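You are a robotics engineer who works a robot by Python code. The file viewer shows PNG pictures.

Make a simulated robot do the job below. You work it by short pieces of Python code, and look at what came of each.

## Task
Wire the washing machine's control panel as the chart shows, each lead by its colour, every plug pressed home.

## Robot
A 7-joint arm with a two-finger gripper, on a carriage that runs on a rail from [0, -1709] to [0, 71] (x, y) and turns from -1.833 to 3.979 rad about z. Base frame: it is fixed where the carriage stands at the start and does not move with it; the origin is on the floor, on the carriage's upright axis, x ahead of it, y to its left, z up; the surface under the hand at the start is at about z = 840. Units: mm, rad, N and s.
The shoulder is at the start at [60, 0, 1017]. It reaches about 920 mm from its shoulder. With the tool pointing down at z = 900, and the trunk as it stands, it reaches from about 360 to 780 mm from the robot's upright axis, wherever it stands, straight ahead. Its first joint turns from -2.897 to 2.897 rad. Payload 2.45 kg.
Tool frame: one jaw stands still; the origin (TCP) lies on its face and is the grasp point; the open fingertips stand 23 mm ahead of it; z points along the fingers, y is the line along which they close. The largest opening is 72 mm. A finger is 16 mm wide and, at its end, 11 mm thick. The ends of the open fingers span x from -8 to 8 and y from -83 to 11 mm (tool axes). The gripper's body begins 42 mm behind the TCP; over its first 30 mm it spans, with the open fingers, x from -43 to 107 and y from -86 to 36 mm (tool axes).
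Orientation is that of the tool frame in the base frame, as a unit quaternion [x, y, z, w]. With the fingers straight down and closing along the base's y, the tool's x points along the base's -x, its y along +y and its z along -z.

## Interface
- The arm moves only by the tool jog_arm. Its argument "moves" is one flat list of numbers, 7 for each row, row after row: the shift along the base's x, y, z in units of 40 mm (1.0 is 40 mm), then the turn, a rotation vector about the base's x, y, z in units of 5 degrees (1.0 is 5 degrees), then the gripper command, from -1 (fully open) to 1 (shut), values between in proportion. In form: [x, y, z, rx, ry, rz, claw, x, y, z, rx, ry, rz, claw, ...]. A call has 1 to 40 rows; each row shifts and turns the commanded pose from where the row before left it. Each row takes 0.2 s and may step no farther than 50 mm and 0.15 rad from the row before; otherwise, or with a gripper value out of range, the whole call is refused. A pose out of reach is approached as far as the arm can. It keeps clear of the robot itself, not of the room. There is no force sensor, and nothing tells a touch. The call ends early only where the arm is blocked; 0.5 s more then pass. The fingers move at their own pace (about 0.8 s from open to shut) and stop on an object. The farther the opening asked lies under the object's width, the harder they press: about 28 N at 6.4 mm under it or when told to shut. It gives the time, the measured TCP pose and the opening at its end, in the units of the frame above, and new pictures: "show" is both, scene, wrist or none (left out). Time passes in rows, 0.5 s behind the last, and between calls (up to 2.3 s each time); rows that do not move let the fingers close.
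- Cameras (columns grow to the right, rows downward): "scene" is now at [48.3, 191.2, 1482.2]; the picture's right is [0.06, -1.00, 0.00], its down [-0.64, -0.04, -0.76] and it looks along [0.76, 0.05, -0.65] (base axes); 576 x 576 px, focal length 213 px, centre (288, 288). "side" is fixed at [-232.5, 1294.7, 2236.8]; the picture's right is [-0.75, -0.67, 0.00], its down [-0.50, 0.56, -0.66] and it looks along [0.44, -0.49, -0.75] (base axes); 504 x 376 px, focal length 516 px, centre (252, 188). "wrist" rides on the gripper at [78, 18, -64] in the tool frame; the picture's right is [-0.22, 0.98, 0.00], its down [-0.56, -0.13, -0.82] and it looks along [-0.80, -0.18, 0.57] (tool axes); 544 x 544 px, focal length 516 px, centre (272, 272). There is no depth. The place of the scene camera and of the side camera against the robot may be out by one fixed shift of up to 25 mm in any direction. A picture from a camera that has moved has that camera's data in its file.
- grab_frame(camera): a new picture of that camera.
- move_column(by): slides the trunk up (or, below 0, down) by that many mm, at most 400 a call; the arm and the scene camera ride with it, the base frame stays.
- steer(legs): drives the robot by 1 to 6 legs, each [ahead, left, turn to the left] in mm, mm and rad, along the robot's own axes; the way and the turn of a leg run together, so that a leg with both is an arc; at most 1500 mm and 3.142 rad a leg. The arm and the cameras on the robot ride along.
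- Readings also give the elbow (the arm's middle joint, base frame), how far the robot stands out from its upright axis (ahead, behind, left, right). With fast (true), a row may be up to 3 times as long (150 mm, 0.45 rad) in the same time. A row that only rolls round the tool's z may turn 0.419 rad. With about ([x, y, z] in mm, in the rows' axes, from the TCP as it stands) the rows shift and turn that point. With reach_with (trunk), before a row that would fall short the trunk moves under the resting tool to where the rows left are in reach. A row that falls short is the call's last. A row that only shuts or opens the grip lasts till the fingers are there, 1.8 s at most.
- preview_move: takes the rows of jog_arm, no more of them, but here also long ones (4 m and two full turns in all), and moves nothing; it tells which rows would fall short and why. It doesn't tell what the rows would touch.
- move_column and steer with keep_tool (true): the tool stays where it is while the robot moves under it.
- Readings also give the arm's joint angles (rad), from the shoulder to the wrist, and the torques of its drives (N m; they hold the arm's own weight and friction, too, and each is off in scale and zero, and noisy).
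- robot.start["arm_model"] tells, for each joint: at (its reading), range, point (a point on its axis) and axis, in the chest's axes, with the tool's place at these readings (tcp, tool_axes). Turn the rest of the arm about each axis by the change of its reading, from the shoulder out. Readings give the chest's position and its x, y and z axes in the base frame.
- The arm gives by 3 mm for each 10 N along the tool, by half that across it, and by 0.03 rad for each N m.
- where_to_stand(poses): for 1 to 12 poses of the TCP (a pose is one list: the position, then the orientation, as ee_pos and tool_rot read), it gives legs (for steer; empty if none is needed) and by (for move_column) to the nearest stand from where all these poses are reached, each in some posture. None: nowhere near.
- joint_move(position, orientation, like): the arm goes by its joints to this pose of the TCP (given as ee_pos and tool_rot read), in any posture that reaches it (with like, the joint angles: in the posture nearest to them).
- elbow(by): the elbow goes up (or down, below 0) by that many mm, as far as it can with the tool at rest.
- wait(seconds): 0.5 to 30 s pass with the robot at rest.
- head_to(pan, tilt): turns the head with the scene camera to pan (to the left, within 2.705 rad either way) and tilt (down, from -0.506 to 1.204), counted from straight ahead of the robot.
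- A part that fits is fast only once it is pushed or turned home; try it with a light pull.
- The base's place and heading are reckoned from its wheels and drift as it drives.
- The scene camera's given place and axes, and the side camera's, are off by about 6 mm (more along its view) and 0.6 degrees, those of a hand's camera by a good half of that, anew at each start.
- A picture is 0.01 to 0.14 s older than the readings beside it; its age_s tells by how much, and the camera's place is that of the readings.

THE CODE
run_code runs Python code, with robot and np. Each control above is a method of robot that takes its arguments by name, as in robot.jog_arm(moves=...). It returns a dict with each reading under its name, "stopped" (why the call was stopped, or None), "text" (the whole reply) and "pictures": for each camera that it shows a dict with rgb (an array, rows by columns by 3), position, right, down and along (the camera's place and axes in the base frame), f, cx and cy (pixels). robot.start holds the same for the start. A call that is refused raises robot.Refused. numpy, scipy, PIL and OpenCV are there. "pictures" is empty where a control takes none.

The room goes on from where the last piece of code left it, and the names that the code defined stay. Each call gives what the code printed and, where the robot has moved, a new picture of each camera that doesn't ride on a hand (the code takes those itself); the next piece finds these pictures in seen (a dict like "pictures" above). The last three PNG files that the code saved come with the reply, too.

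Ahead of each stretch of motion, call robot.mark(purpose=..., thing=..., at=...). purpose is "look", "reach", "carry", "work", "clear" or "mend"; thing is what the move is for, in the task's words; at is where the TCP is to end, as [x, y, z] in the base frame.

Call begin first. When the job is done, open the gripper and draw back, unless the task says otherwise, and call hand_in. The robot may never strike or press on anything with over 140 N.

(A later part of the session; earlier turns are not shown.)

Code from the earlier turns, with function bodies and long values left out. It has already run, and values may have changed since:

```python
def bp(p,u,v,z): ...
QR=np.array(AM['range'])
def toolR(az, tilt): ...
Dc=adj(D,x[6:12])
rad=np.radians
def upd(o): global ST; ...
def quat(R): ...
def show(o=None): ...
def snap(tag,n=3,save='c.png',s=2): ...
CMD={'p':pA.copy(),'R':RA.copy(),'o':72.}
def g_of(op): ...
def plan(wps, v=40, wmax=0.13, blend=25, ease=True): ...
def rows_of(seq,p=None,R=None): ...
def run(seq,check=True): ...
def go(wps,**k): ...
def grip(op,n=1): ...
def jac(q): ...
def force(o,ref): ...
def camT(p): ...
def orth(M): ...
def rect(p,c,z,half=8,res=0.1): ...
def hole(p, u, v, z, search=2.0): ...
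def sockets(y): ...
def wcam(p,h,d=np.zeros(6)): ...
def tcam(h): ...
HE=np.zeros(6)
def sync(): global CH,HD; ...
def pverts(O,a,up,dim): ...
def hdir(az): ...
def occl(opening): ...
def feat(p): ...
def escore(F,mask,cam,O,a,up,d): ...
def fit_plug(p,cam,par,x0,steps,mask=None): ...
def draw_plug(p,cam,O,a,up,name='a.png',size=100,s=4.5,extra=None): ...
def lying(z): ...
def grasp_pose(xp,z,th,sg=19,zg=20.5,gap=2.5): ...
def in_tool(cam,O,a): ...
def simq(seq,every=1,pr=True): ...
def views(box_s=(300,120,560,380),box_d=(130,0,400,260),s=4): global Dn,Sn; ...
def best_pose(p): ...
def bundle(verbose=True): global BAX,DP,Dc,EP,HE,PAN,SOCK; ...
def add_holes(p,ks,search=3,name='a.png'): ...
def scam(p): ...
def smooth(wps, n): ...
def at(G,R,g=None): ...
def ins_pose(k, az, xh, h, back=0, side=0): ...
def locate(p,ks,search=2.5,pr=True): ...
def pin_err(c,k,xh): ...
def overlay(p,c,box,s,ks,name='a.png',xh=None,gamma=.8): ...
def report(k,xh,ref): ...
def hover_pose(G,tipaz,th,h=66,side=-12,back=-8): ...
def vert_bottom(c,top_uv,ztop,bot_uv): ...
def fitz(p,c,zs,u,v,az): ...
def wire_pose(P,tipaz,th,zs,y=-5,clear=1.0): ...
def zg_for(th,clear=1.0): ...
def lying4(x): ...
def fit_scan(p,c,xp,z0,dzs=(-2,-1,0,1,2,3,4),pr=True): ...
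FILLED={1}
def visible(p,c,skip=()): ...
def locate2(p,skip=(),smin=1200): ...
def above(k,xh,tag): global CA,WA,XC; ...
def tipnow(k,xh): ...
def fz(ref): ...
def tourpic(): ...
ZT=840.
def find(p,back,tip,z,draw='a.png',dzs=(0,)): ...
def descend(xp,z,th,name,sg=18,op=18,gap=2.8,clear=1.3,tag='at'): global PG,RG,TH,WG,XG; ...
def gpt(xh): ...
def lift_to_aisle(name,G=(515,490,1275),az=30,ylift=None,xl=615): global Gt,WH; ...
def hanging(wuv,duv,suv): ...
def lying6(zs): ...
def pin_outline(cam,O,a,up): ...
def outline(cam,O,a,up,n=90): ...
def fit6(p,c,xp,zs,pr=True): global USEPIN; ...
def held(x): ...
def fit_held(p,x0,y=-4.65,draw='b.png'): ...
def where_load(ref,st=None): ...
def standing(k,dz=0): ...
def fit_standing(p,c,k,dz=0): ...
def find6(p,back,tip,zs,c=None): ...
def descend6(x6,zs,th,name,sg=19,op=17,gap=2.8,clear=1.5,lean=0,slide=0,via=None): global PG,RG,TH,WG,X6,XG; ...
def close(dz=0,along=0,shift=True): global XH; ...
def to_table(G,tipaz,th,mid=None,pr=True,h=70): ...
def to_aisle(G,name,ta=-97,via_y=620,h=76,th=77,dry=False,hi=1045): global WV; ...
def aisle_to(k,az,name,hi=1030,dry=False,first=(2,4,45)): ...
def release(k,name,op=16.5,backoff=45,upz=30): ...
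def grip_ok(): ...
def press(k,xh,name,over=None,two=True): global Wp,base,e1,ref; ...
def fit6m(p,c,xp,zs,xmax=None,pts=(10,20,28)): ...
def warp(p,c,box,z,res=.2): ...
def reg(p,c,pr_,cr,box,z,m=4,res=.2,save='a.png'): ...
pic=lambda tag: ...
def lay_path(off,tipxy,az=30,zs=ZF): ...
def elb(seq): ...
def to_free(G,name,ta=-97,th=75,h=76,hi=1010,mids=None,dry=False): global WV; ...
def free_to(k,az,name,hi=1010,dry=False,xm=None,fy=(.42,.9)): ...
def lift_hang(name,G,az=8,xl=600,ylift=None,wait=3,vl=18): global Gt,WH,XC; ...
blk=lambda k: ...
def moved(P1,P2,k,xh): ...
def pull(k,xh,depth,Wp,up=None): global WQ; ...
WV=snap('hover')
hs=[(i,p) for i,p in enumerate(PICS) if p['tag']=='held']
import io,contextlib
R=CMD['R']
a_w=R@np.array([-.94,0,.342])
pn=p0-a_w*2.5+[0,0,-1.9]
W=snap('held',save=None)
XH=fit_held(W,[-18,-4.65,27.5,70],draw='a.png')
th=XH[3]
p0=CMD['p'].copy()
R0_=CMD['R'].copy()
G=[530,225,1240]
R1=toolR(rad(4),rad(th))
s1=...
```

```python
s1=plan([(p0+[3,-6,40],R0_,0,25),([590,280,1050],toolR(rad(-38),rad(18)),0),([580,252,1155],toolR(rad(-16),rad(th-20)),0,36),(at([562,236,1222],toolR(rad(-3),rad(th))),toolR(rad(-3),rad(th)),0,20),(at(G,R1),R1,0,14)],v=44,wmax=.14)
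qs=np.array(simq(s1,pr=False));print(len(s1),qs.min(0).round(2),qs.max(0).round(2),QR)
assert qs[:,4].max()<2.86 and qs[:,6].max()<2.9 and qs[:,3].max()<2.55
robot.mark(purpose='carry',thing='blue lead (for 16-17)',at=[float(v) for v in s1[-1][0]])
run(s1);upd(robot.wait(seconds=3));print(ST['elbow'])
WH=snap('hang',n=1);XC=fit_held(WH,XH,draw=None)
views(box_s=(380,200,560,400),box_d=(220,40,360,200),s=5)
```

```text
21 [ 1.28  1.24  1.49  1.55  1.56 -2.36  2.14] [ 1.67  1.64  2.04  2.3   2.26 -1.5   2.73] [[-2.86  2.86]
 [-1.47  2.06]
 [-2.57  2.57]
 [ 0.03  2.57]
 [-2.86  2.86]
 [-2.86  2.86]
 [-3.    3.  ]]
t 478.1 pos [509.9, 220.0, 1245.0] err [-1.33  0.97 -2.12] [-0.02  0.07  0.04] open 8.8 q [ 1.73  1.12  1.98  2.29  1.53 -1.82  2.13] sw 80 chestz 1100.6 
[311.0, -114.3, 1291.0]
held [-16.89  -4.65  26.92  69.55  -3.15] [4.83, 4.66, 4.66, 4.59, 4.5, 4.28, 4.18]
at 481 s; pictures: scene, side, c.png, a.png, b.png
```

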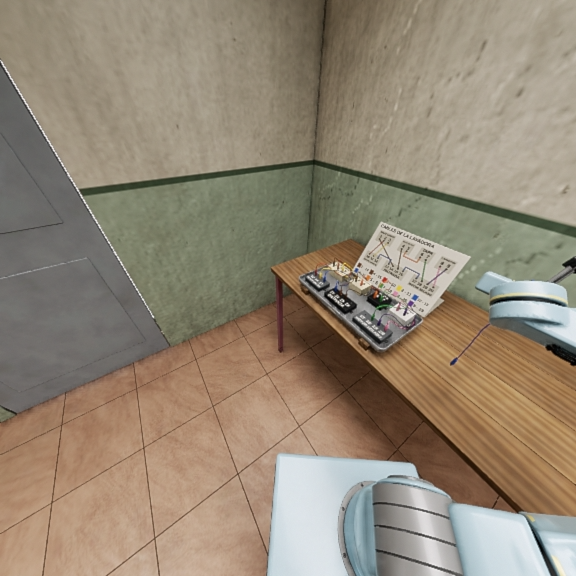

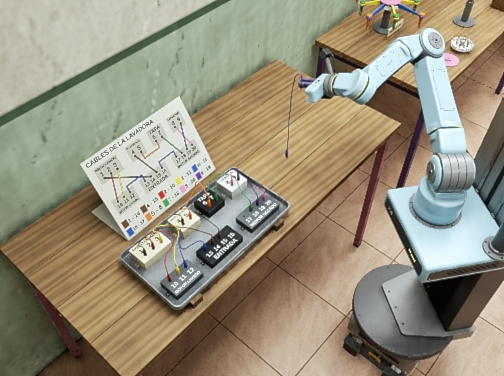

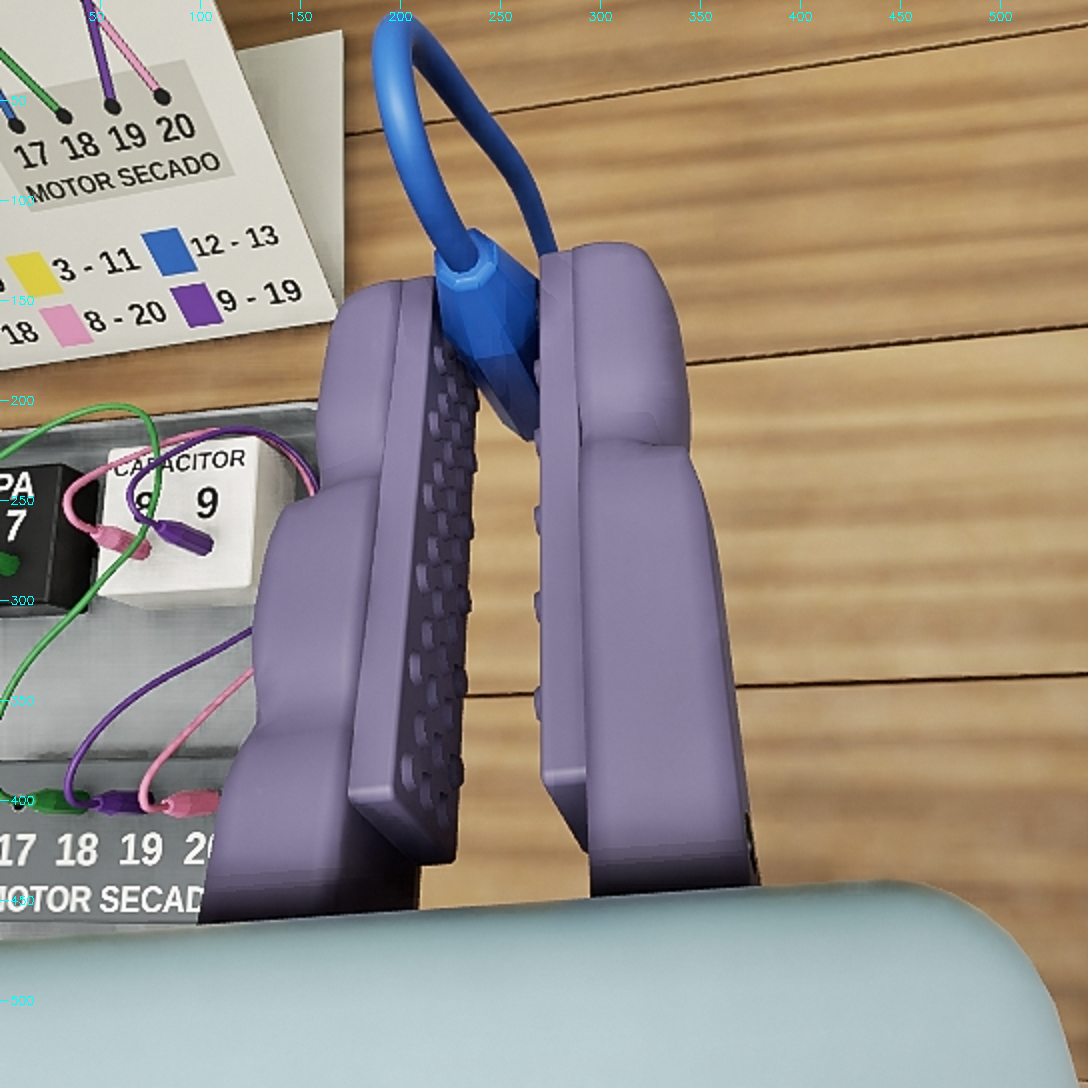

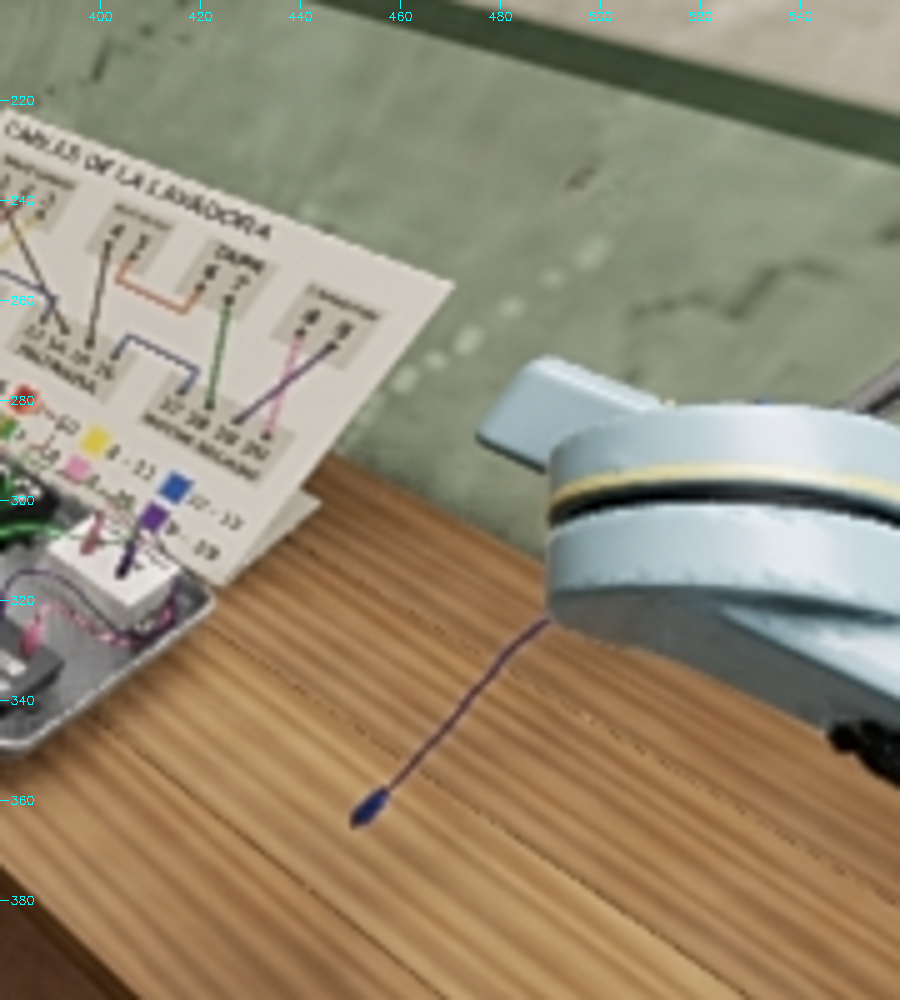

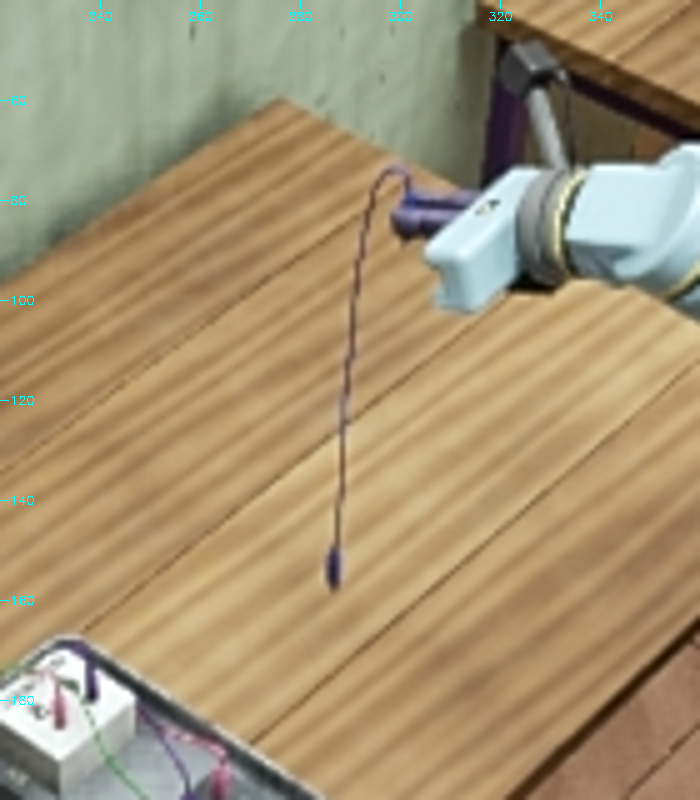

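```python
off=hanging(None,(286.7,153.7),(454.9,362.0))
wp,RL,(x,y,zt)=lay_path(off,(545,215),az=10,zs=ZT);print(x,y,zt)
pI,RI=ins_pose(17,21,XH,7);print(pI)
wp2=wp+[(at([x-2,y+130,zt-85],RL),toolR(rad(13),rad(XH[3])),0,34),(at([500,470,1040],RI),toolR(rad(19),rad(XH[3])),0,36),(at([488,530,1000],RI),RI,0,28),(pI+[0,0,28],RI,0,22),(pI,RI,0,12)]
seq=plan(wp2,v=40,wmax=.14);qs=simq(seq);print(elb(seq).round()[::3])
```

```text
hanging [561.67 231.25 909.78] [array([0.1, 0.4]), array([ 0.4, -0.2])] offset [  31.67    6.25 -330.22]
513.3257403285901 208.7490850659376 1194.2174435131355
[469.99 527.94 944.8 ]
0 [ 508.58  215.51 1241.83] [ 1.74  1.12  1.98  2.3   1.51 -1.78  2.11] 0.0 0.04 
1 [ 503.28  208.47 1231.27] [ 1.79  1.13  1.97  2.34  1.46 -1.71  2.08] 0.0 0.07 
2 [ 497.98  201.43 1220.71] [ 1.83  1.14  1.96  2.38  1.41 -1.64  2.05] 0.0 0.07 
3 [ 495.28  199.85 1209.9 ] [ 1.84  1.16  1.94  2.4   1.38 -1.62  2.05] 0.0 0.04 
4 [ 495.28  203.92 1198.83] [ 1.82  1.17  1.92  2.42  1.36 -1.65  2.09] 0.0 0.03 
5 [ 496.42  217.34 1185.26] [ 1.76  1.19  1.88  2.43  1.34 -1.71  2.14] 0.0 0.06 
6 [ 497.88  233.48 1170.95] [ 1.7   1.21  1.84  2.43  1.33 -1.77  2.2 ] 0.0 0.07 
7 [ 499.18  250.27 1156.62] [ 1.63  1.23  1.79  2.43  1.32 -1.84  2.25] 0.0 0.06 
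8 [ 497.    280.09 1141.71] [ 1.54  1.26  1.75  2.42  1.31 -1.91  2.31] 0.0 0.1 
9 [ 494.81  309.91 1126.8 ] [ 1.44  1.28  1.7   2.4   1.3  -1.97  2.37] 0.0 0.09 
10 [ 492.6   340.09 1111.33] [ 1.36  1.31  1.65  2.37  1.28 -2.02  2.41] 0.0 0.09 
11 [ 490.29  371.14 1094.54] [ 1.27  1.34  1.6   2.34  1.25 -2.05  2.44] 0.0 0.09 
12 [ 487.99  402.18 1077.74] [ 1.19  1.37  1.56  2.3   1.21 -2.06  2.45] 0.0 0.08 
13 [ 485.69  433.23 1060.95] [ 1.11  1.4   1.52  2.24  1.17 -2.05  2.46] 0.0 0.08 
14 [ 483.    462.78 1044.46] [ 1.04  1.42  1.48  2.19  1.13 -2.04  2.46] 0.0 0.07 
15 [ 478.48  485.37 1029.4 ] [ 0.98  1.45  1.45  2.15  1.1  -2.04  2.47] 0.0 0.06 
16 [ 473.97  507.95 1014.35] [ 0.93  1.47  1.42  2.1   1.07 -2.03  2.48] 0.0 0.06 
17 [471.23 521.69 996.28] [ 0.89  1.5   1.39  2.07  1.04 -2.03  2.49] 0.0 0.04 
18 [470.13 527.24 975.42] [ 0.87  1.53  1.35  2.05  1.   -2.03  2.5 ] 0.0 0.04 
19 [469.99 527.94 962.49] [ 0.87  1.55  1.33  2.04  0.97 -2.02  2.51] 0.0 0.03 
20 [469.99 527.94 950.7 ] [ 0.86  1.57  1.31  2.03  0.94 -2.02  2.52] 0.0 0.03 
21 [469.99 527.94 944.8 ] [ 0.86  1.58  1.3   2.03  0.93 -2.01  2.52] 0.0 0.01 
[[ 306. -124. 1290.]
 [ 286. -153. 1277.]
 [ 330. -122. 1253.]
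 [ 391.  -45. 1220.]
 [ 430.   48. 1182.]
 [ 441.  130. 1146.]
 [ 439.  174. 1109.]
 [ 439.  177. 1089.]]
at 481 s; pictures: none, as the robot has not moved
```

```python
wp,RL,(x,y,zt)=lay_path(off,(545,208),az=10,zs=ZT)
wp2=wp+[(at([x-2,y+130,zt-90],RL),toolR(rad(13),rad(XH[3])),0,34),(at([498,468,1030],RI),toolR(rad(19),rad(XH[3])),0,36),(at([487,531,992],RI),RI,0,28),(pI+[0,0,24],RI,0,22),(pI,RI,0,12)]
seq=plan(wp2,v=40,wmax=.14);qs=np.array(simq(seq,pr=False));print(qs.min(0).round(2),qs.max(0).round(2))
robot.mark(purpose='carry',thing='blue lead (for 16-17)',at=[float(v) for v in pI])
run(seq);print(ST['elbow']);above(17,XH,'above17');LOGSAG=ST['ee_pos'][2]-CMD['p'][2]
views(box_s=(330,260,480,400),box_d=(200,110,330,250),s=6)
```

```text
[ 0.86  1.12  1.3   2.03  0.93 -2.06  2.03] [ 1.87  1.58  1.98  2.43  1.51 -1.59  2.52]
t 485.8 pos [468.9, 528.2, 945.4] err [-1.09  0.26  0.6 ] [-0.15 -0.03  0.23] open 8.8 q [ 0.87  1.59  1.31  2.03  0.93 -2.02  2.51] sw 81 chestz 1101.2 
[436.8, 175.6, 1088.2]
 hole 16 [-0.66  0.5 ] 19030 
held [-16.57  -4.65  26.62  69.62  -1.29] [4.08, 3.97, 3.96, 3.95, 3.73, 3.67, 3.57]
pin err (array([-0.31, -0.12,  7.3 ]), array([ 0.04, -0.15])) with earlier fit [-0.34 -0.13  7.11]
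at 490 s; pictures: scene, side, c.png, a.png, b.png
```

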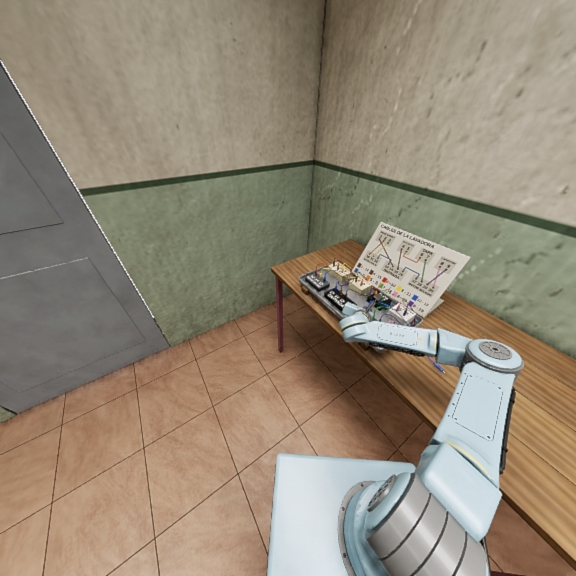

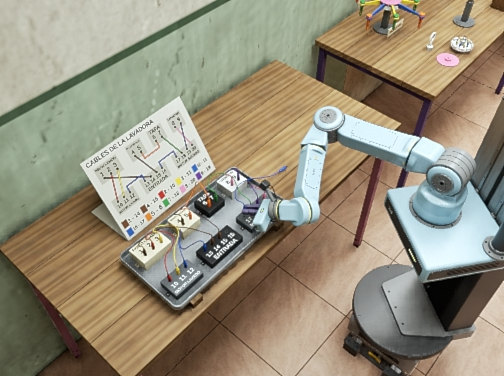

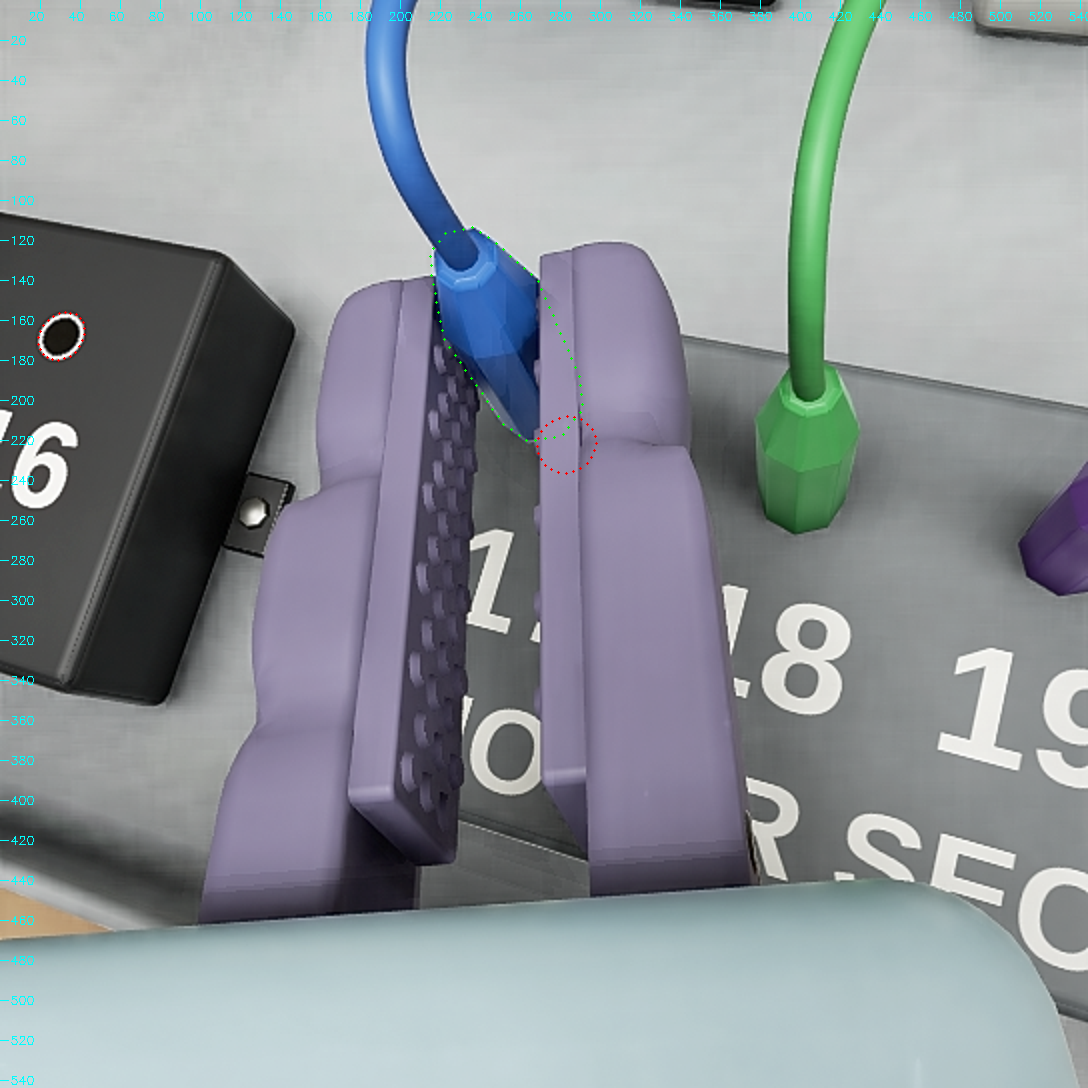

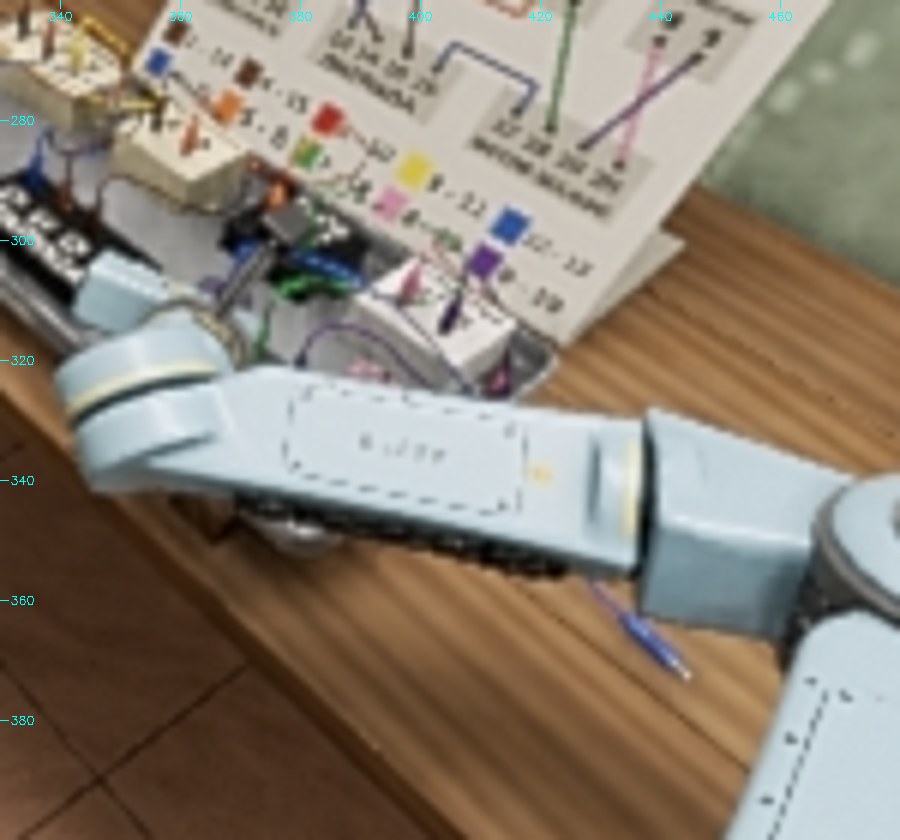

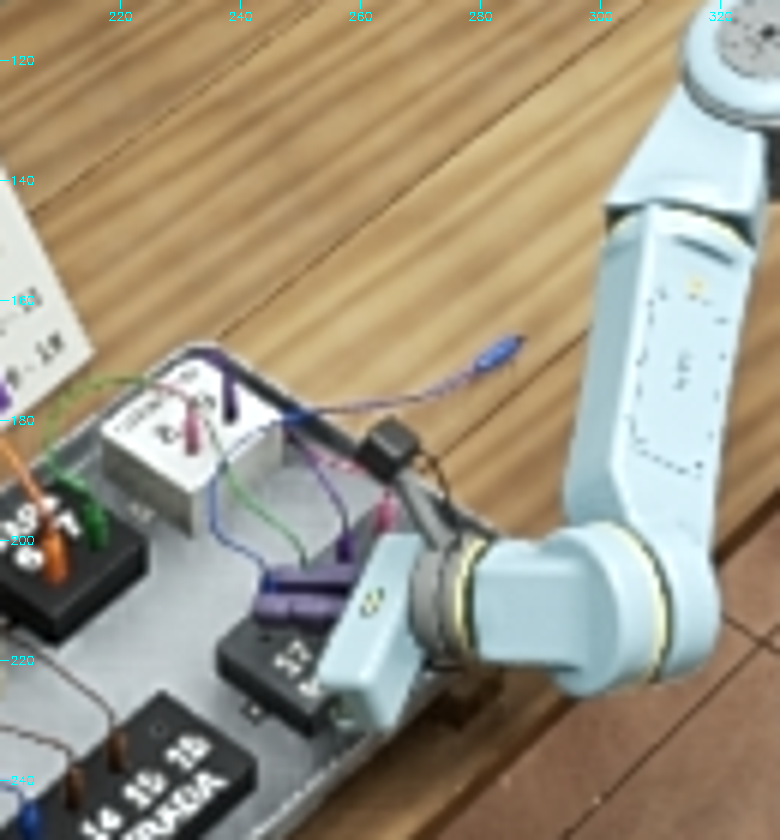

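```python
ok=press(17,XH,'blue',over=8.5)
```

```text
t 490.4 pos [469.1, 529.3, 933.5] err [-1.23  1.23  2.81] [-0.13 -0.45 -0.09] open 8.8 q [ 0.86  1.61  1.29  2.02  0.9  -2.02  2.52] sw 81 chestz 1101.4 
   tip [-0.6   1.25 -4.2 ] Fz -6.8
t 491.8 pos [468.9, 528.1, 927.3] err [-1.43  0.03  8.11] [ 0.41 -1.12 -0.1 ] open 8.8 q [ 0.86  1.64  1.28  2.01  0.85 -2.03  2.52] sw 82 chestz 1104.0 
   tip [ -0.39   0.38 -10.1 ] Fz -21.2
   by camera [ 0.35  0.62 -9.74]
t 492.7 pos [469.4, 528.4, 927.8] err [-0.93  0.33 -2.63] [-0.32 -0.32 -0.07] open 8.8 q [ 0.86  1.63  1.29  2.01  0.88 -2.02  2.51] sw 82 chestz 1102.6 
   up 3.1 pull Fz 2.5 moved [-0.05  0.07  0.26]
CHECK PULL
at 493 s; pictures: scene, side, b.png
```

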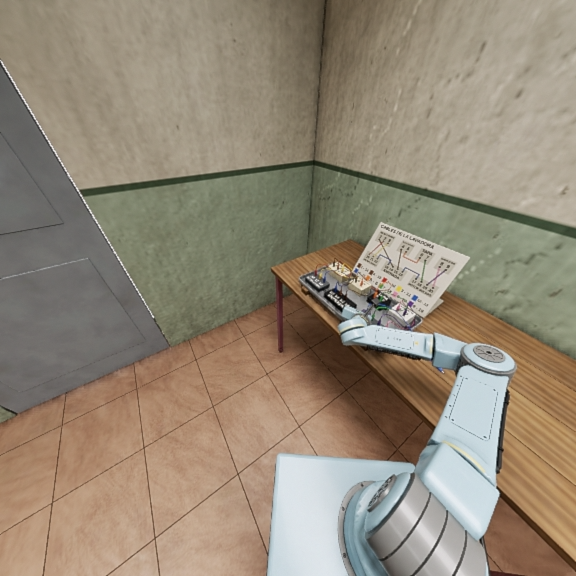

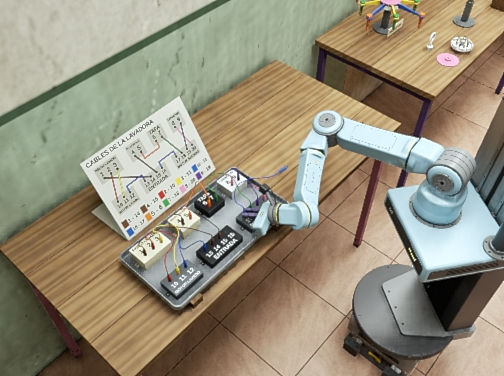

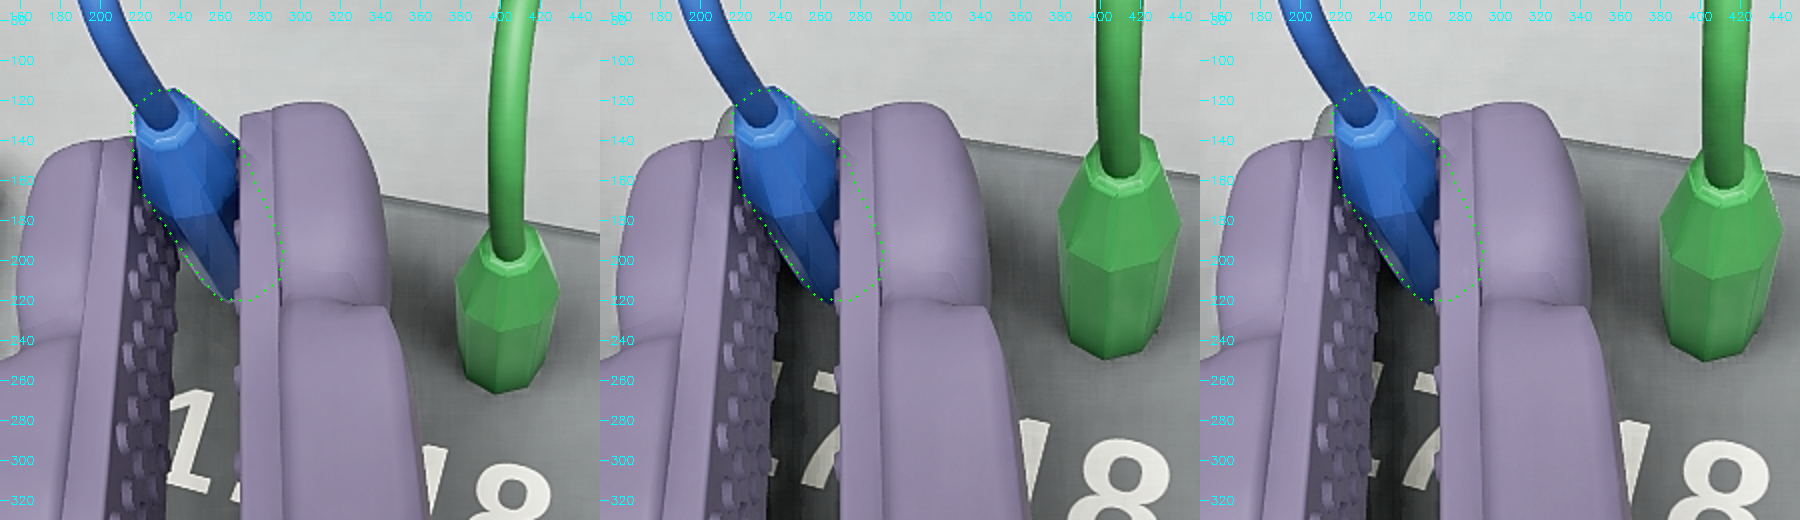

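```python
FILLED.add(17)
sc=scam(Sn)
B=bp(sc,433.5+1.2,362.5+.5,845.5);T=bp(sc,444.5+1.2,372.5+.5,845);print(B,T)
B2=bp(Dc,279.2,171,845.5);T2=bp(Dc,287.7,166.3,845);print(B2,T2)
ta=np.degrees(np.arctan2(*(T-B)[1::-1]));print(ta,np.linalg.norm(T-B))
```

```text
[562.33 271.67 845.5 ] [557.07 229.25 845.  ]
[565.03 265.64 845.5 ] [557.34 225.9  845.  ]
-97.05869147523141 42.755032260046164
at 493 s; pictures: none, as the robot has not moved
```

```python
release(17,'blue');W=snap('rel17',n=2,save='a.png')
to_free([561,254],'blue lead, second plug',ta=-98,th=74)
```

```text
t 494.2 pos [426.8, 509.7, 957.4] err [-2.6   0.56 -0.53] [0.03 0.   0.36] open 15.8 q [ 0.88  1.63  1.36  2.17  1.04 -2.26  2.62] sw 86 chestz 1103.0 
15 [ 0.91  1.41  1.4   1.48  1.09 -2.23  0.57] [ 1.25  1.61  1.63  2.26  2.39 -1.55  2.54] elbow min z 1082.0
t 497.6 pos [577.9, 291.1, 914.0] err [-0.31  0.89 -0.09] [-0.02  0.46  0.16] open 20.1 q [ 1.18  1.5   1.46  1.47  2.35 -2.16  0.53] sw 82 chestz 1097.5
at 498 s; pictures: scene, side, a.png, c.png
```

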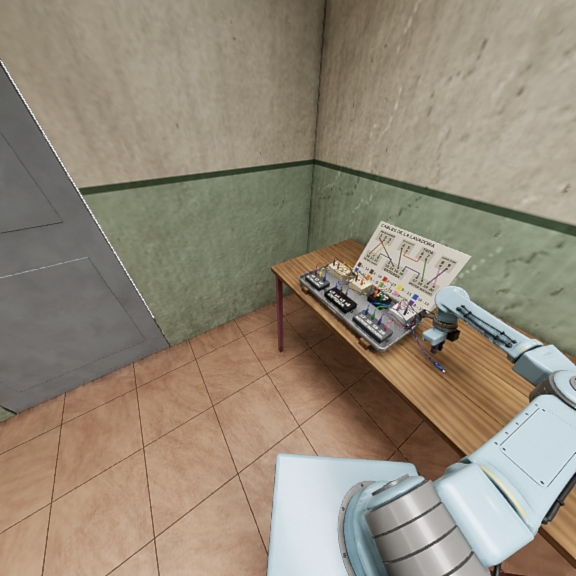

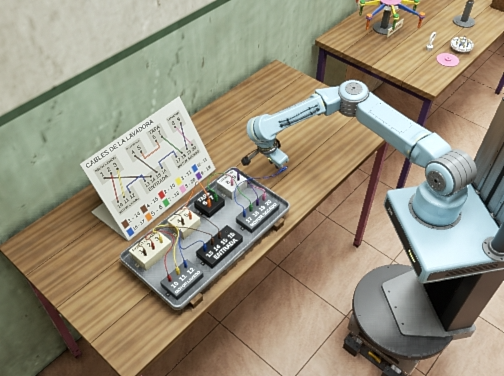

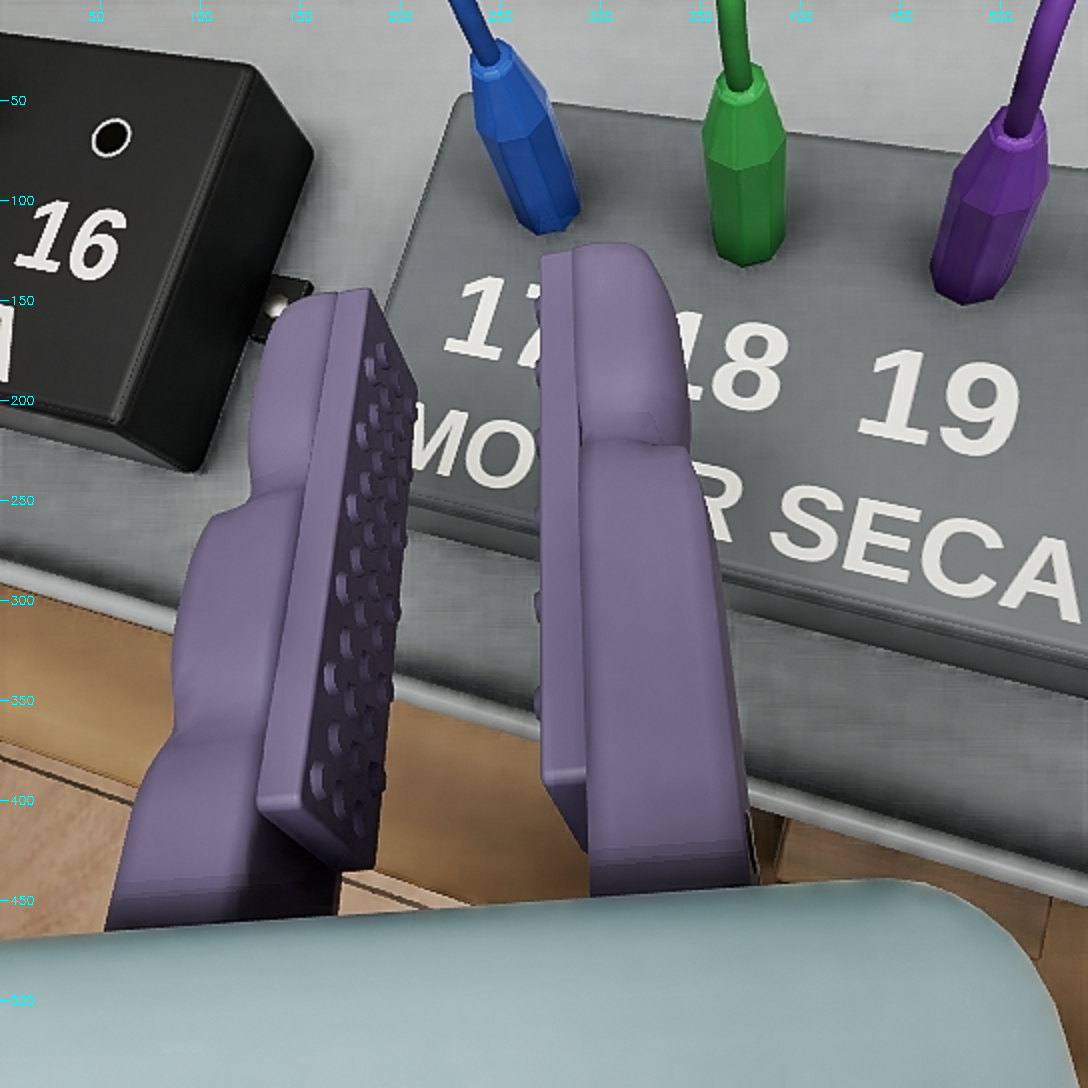

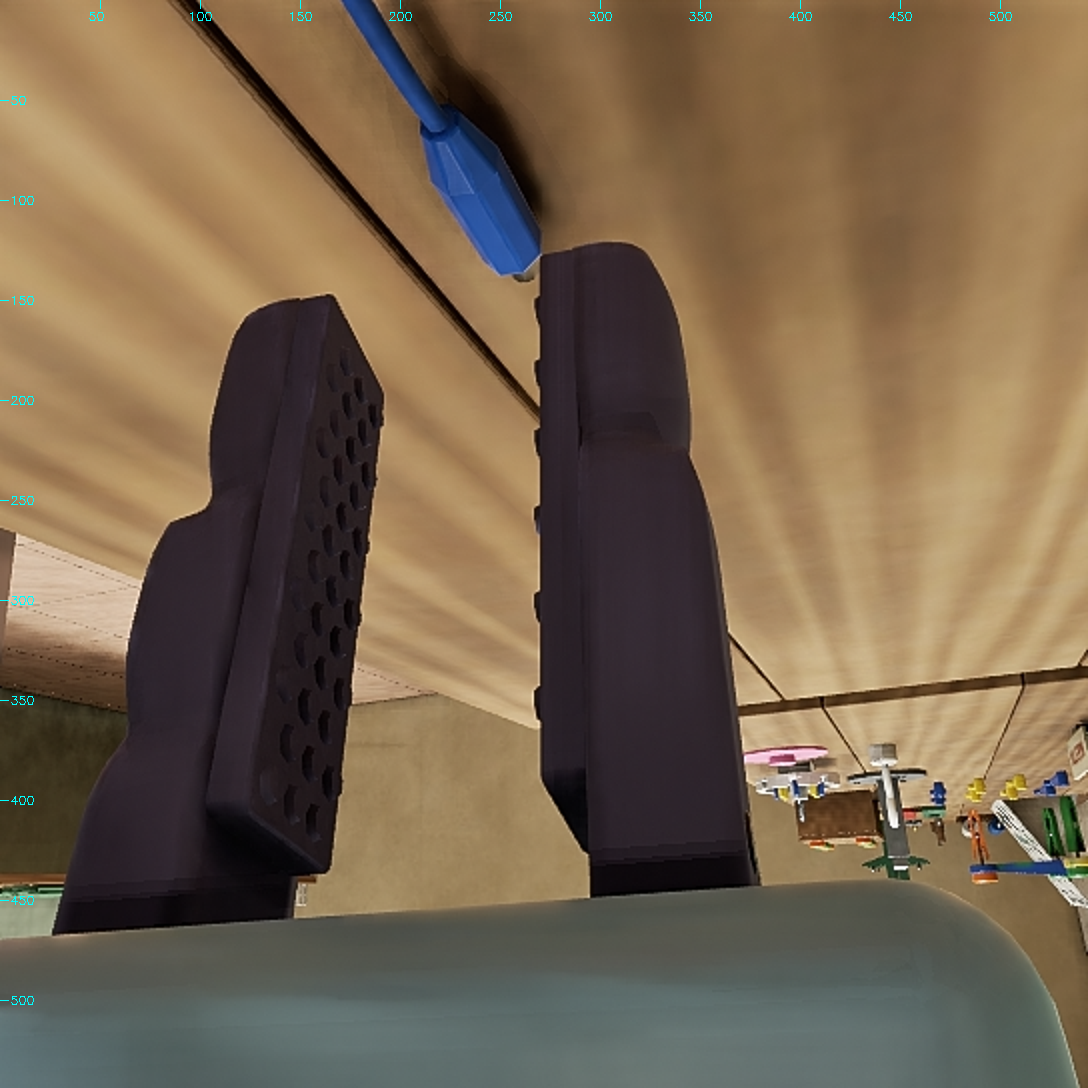

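```python
x6=find6(WV,(220,61),(262,135),840.4,c=wcam(WV,HE));print(x6)
views(box_s=(380,280,480,390),box_d=(210,130,310,230),s=8);
O,a,_=lying6(840.4)(x6);draw_plug(WV,wcam(WV,HE),O,a,_,'c.png',size=80,s=5)
```

```text
7.04 [556.78 236.26 -94.71   5.47   4.45]
   7.04 [556.8  235.88 -94.26   4.59   4.61]
   7.04 [556.77 236.24 -94.67   5.42   3.58]
G [558.33 255.11 847.33]
[556.78 236.26 -94.71   5.47   4.45]
at 498 s; pictures: a.png, b.png, c.png
```

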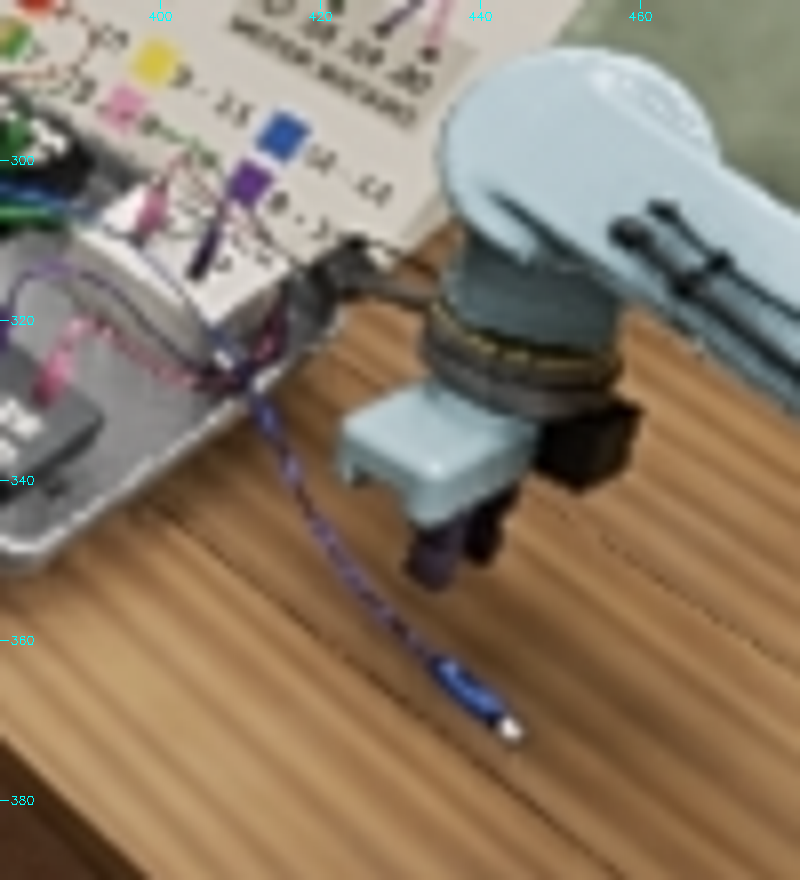

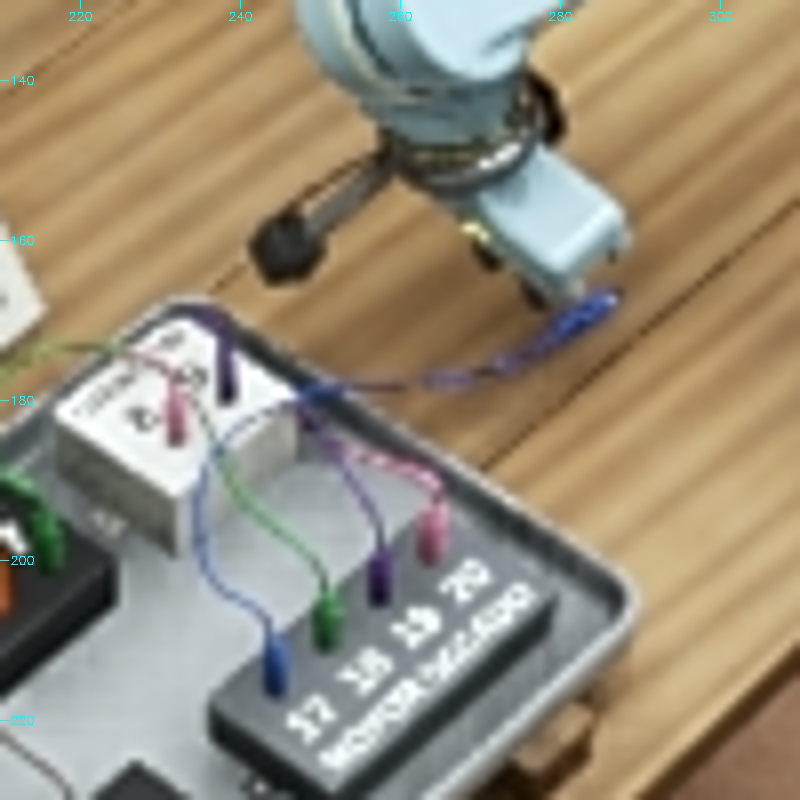

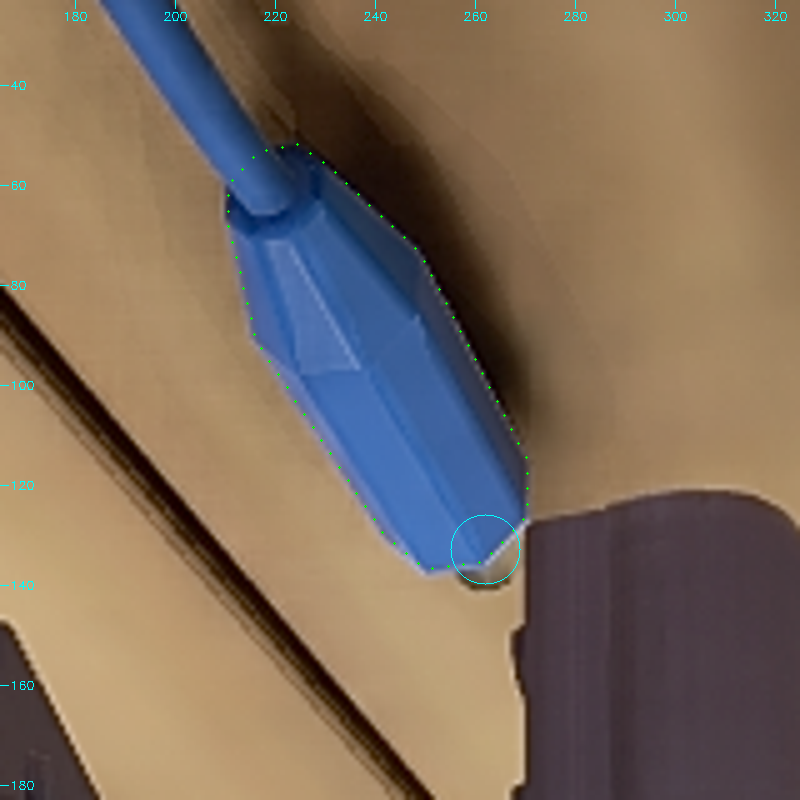

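```python
descend6(x6,840.4,70.0,'blue lead, second plug',sg=19.3,op=17,gap=2.8,clear=2.0)
if grip_ok(): close()
```

```text
t 498.8 pos [565.5, 261.2, 865.4] err [-0.65  1.32 -1.61] [-0.26  0.22 -0.05] open 16.8 q [ 1.27  1.6   1.46  1.59  2.2  -2.11  0.48] sw 86 chestz 1097.7 
plug [555.77 236.01 -93.96   4.07   4.62] in tool [-20.05  -7.09  26.57] [-0.95  0.02  0.32] th 71.1 zg 19.71
ymid -7.4 zg 19.7 sg 21.2
t 499.7 pos [563.4, 260.5, 865.8] err [-0.3   0.42 -1.21] [-0.26  0.22 -0.05] open 9.3 q [ 1.27  1.6   1.45  1.59  2.2  -2.11  0.49] sw 86 chestz 1097.7 
held [-19.85  -4.65  26.88  71.     2.23] [5.17, 5.12, 5.02, 4.84, 4.75, 4.75, 4.37]
zg 20.04 expected [-20.05  -7.09  26.57] 71.10901608890993
at 500 s; pictures: scene, side, b.png, a.png
```

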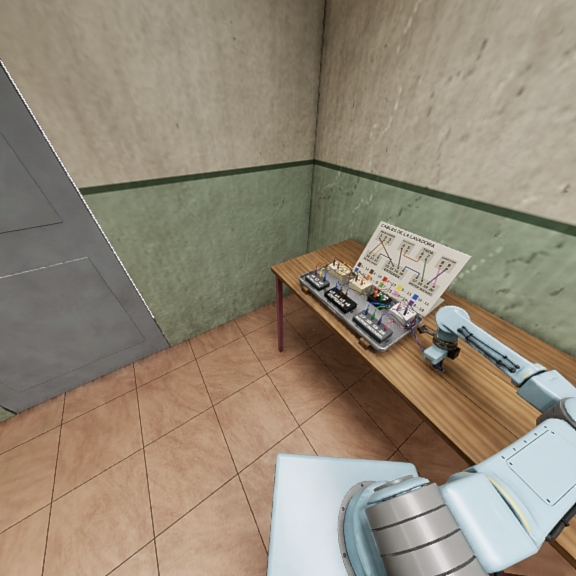

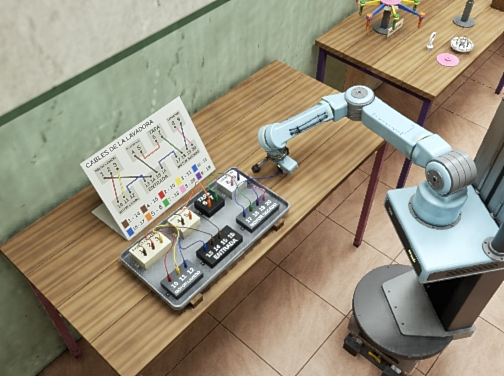

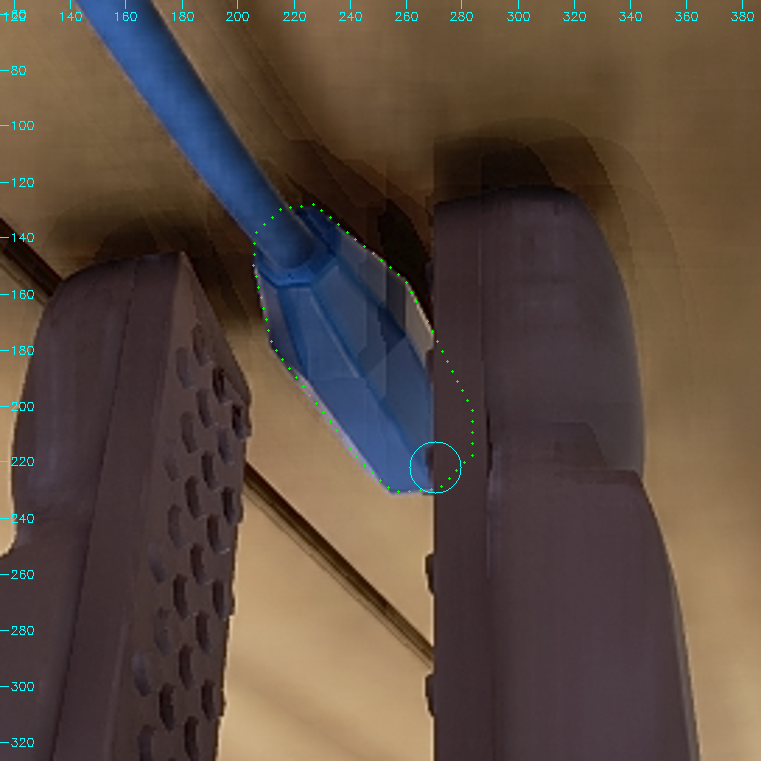

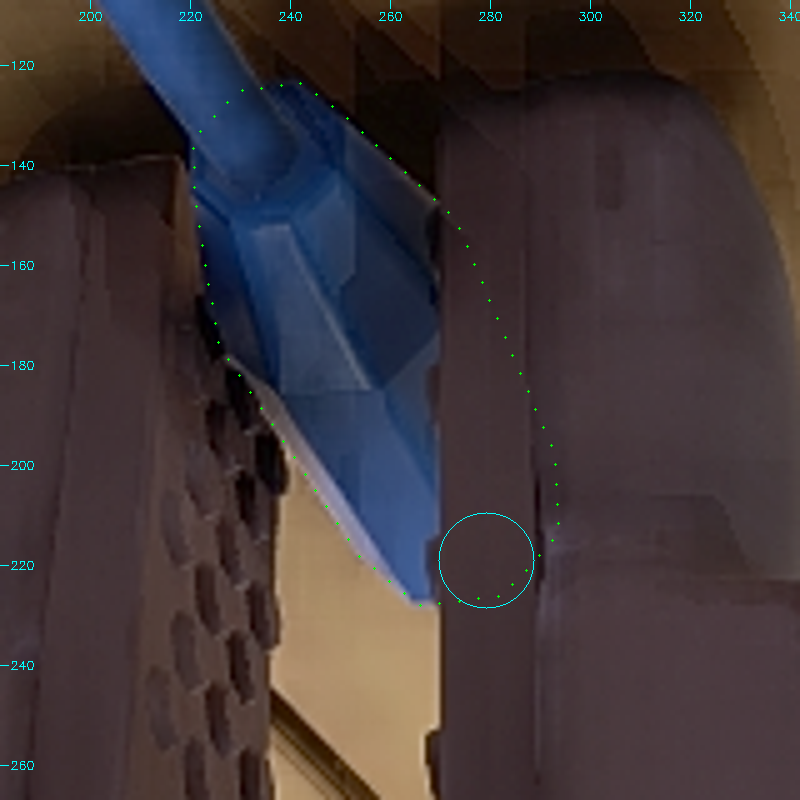

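```python
seq=free_to(16,27,'blue lead, second plug',hi=1070,dry=True,fy=(.40,.86))
```

```text
0 [563.28 262.21 878.74] [ 1.27  1.58  1.47  1.6   2.23 -2.12  0.49] 0.0 0.02 
2 [560.68 273.98 926.  ] [ 1.26  1.52  1.52  1.61  2.33 -2.18  0.55] 0.0 0.05 
4 [547.54 324.04 977.15] [ 1.26  1.44  1.59  1.66  2.3  -1.93  0.63] 0.0 0.12 
6 [ 534.39  374.1  1028.31] [ 1.25  1.37  1.66  1.72  2.22 -1.69  0.76] 0.0 0.12 
8 [ 520.06  424.23 1057.23] [ 1.22  1.35  1.69  1.81  1.99 -1.49  0.99] 0.0 0.17 
10 [ 504.43  474.43 1061.91] [ 1.14  1.37  1.68  1.92  1.63 -1.44  1.36] 0.0 0.2 
12 [ 488.8   524.63 1066.58] [ 1.01  1.4   1.65  1.97  1.33 -1.56  1.77] 0.0 0.2 
14 [ 476.45  568.85 1055.89] [ 0.87  1.46  1.58  1.95  1.11 -1.75  2.08] 0.0 0.12 
16 [ 473.04  596.7  1003.25] [ 0.78  1.56  1.48  1.89  0.93 -1.82  2.21] 0.0 0.09 
18 [471.36 610.43 965.22] [ 0.74  1.62  1.42  1.84  0.82 -1.84  2.28] 0.0 0.02 
20 [471.36 610.43 947.32] [ 0.73  1.65  1.39  1.82  0.78 -1.83  2.29] 0.0 0.01 
21 [ 0.73  1.35  1.39  1.6   0.78 -2.18  0.49] [ 1.27  1.65  1.69  1.97  2.33 -1.44  2.29] elbow min z 1060.0
at 500 s; pictures: none, as the robot has not moved
```

```python
free_to(16,27,'blue lead, second plug',hi=1070,fy=(.40,.86));LOGSAG=ST['ee_pos'][2]-CMD['p'][2]
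```

```text
21 [ 0.73  1.35  1.39  1.6   0.78 -2.18  0.49] [ 1.27  1.65  1.69  1.97  2.33 -1.44  2.29] elbow min z 1060.0
t 504.4 pos [471.8, 611.7, 947.4] err [0.44 1.27 0.08] [-0.25 -0.04  0.25] open 9.3 q [ 0.74  1.71  1.45  1.82  0.74 -1.84  2.21] sw 91 chestz 1099.3 
[422.6, 226.5, 1035.0]
held [-19.9   -4.65  26.59  71.63   1.15] [5.07, 4.99, 4.98, 4.59, 4.52, 4.37, 4.37]
pin err (array([-0.52,  0.71,  7.07]), array([-0.5 , -0.53])) with earlier fit [-0.17  0.89  7.03]
at 505 s; pictures: scene, side, c.png, a.png, b.png
```

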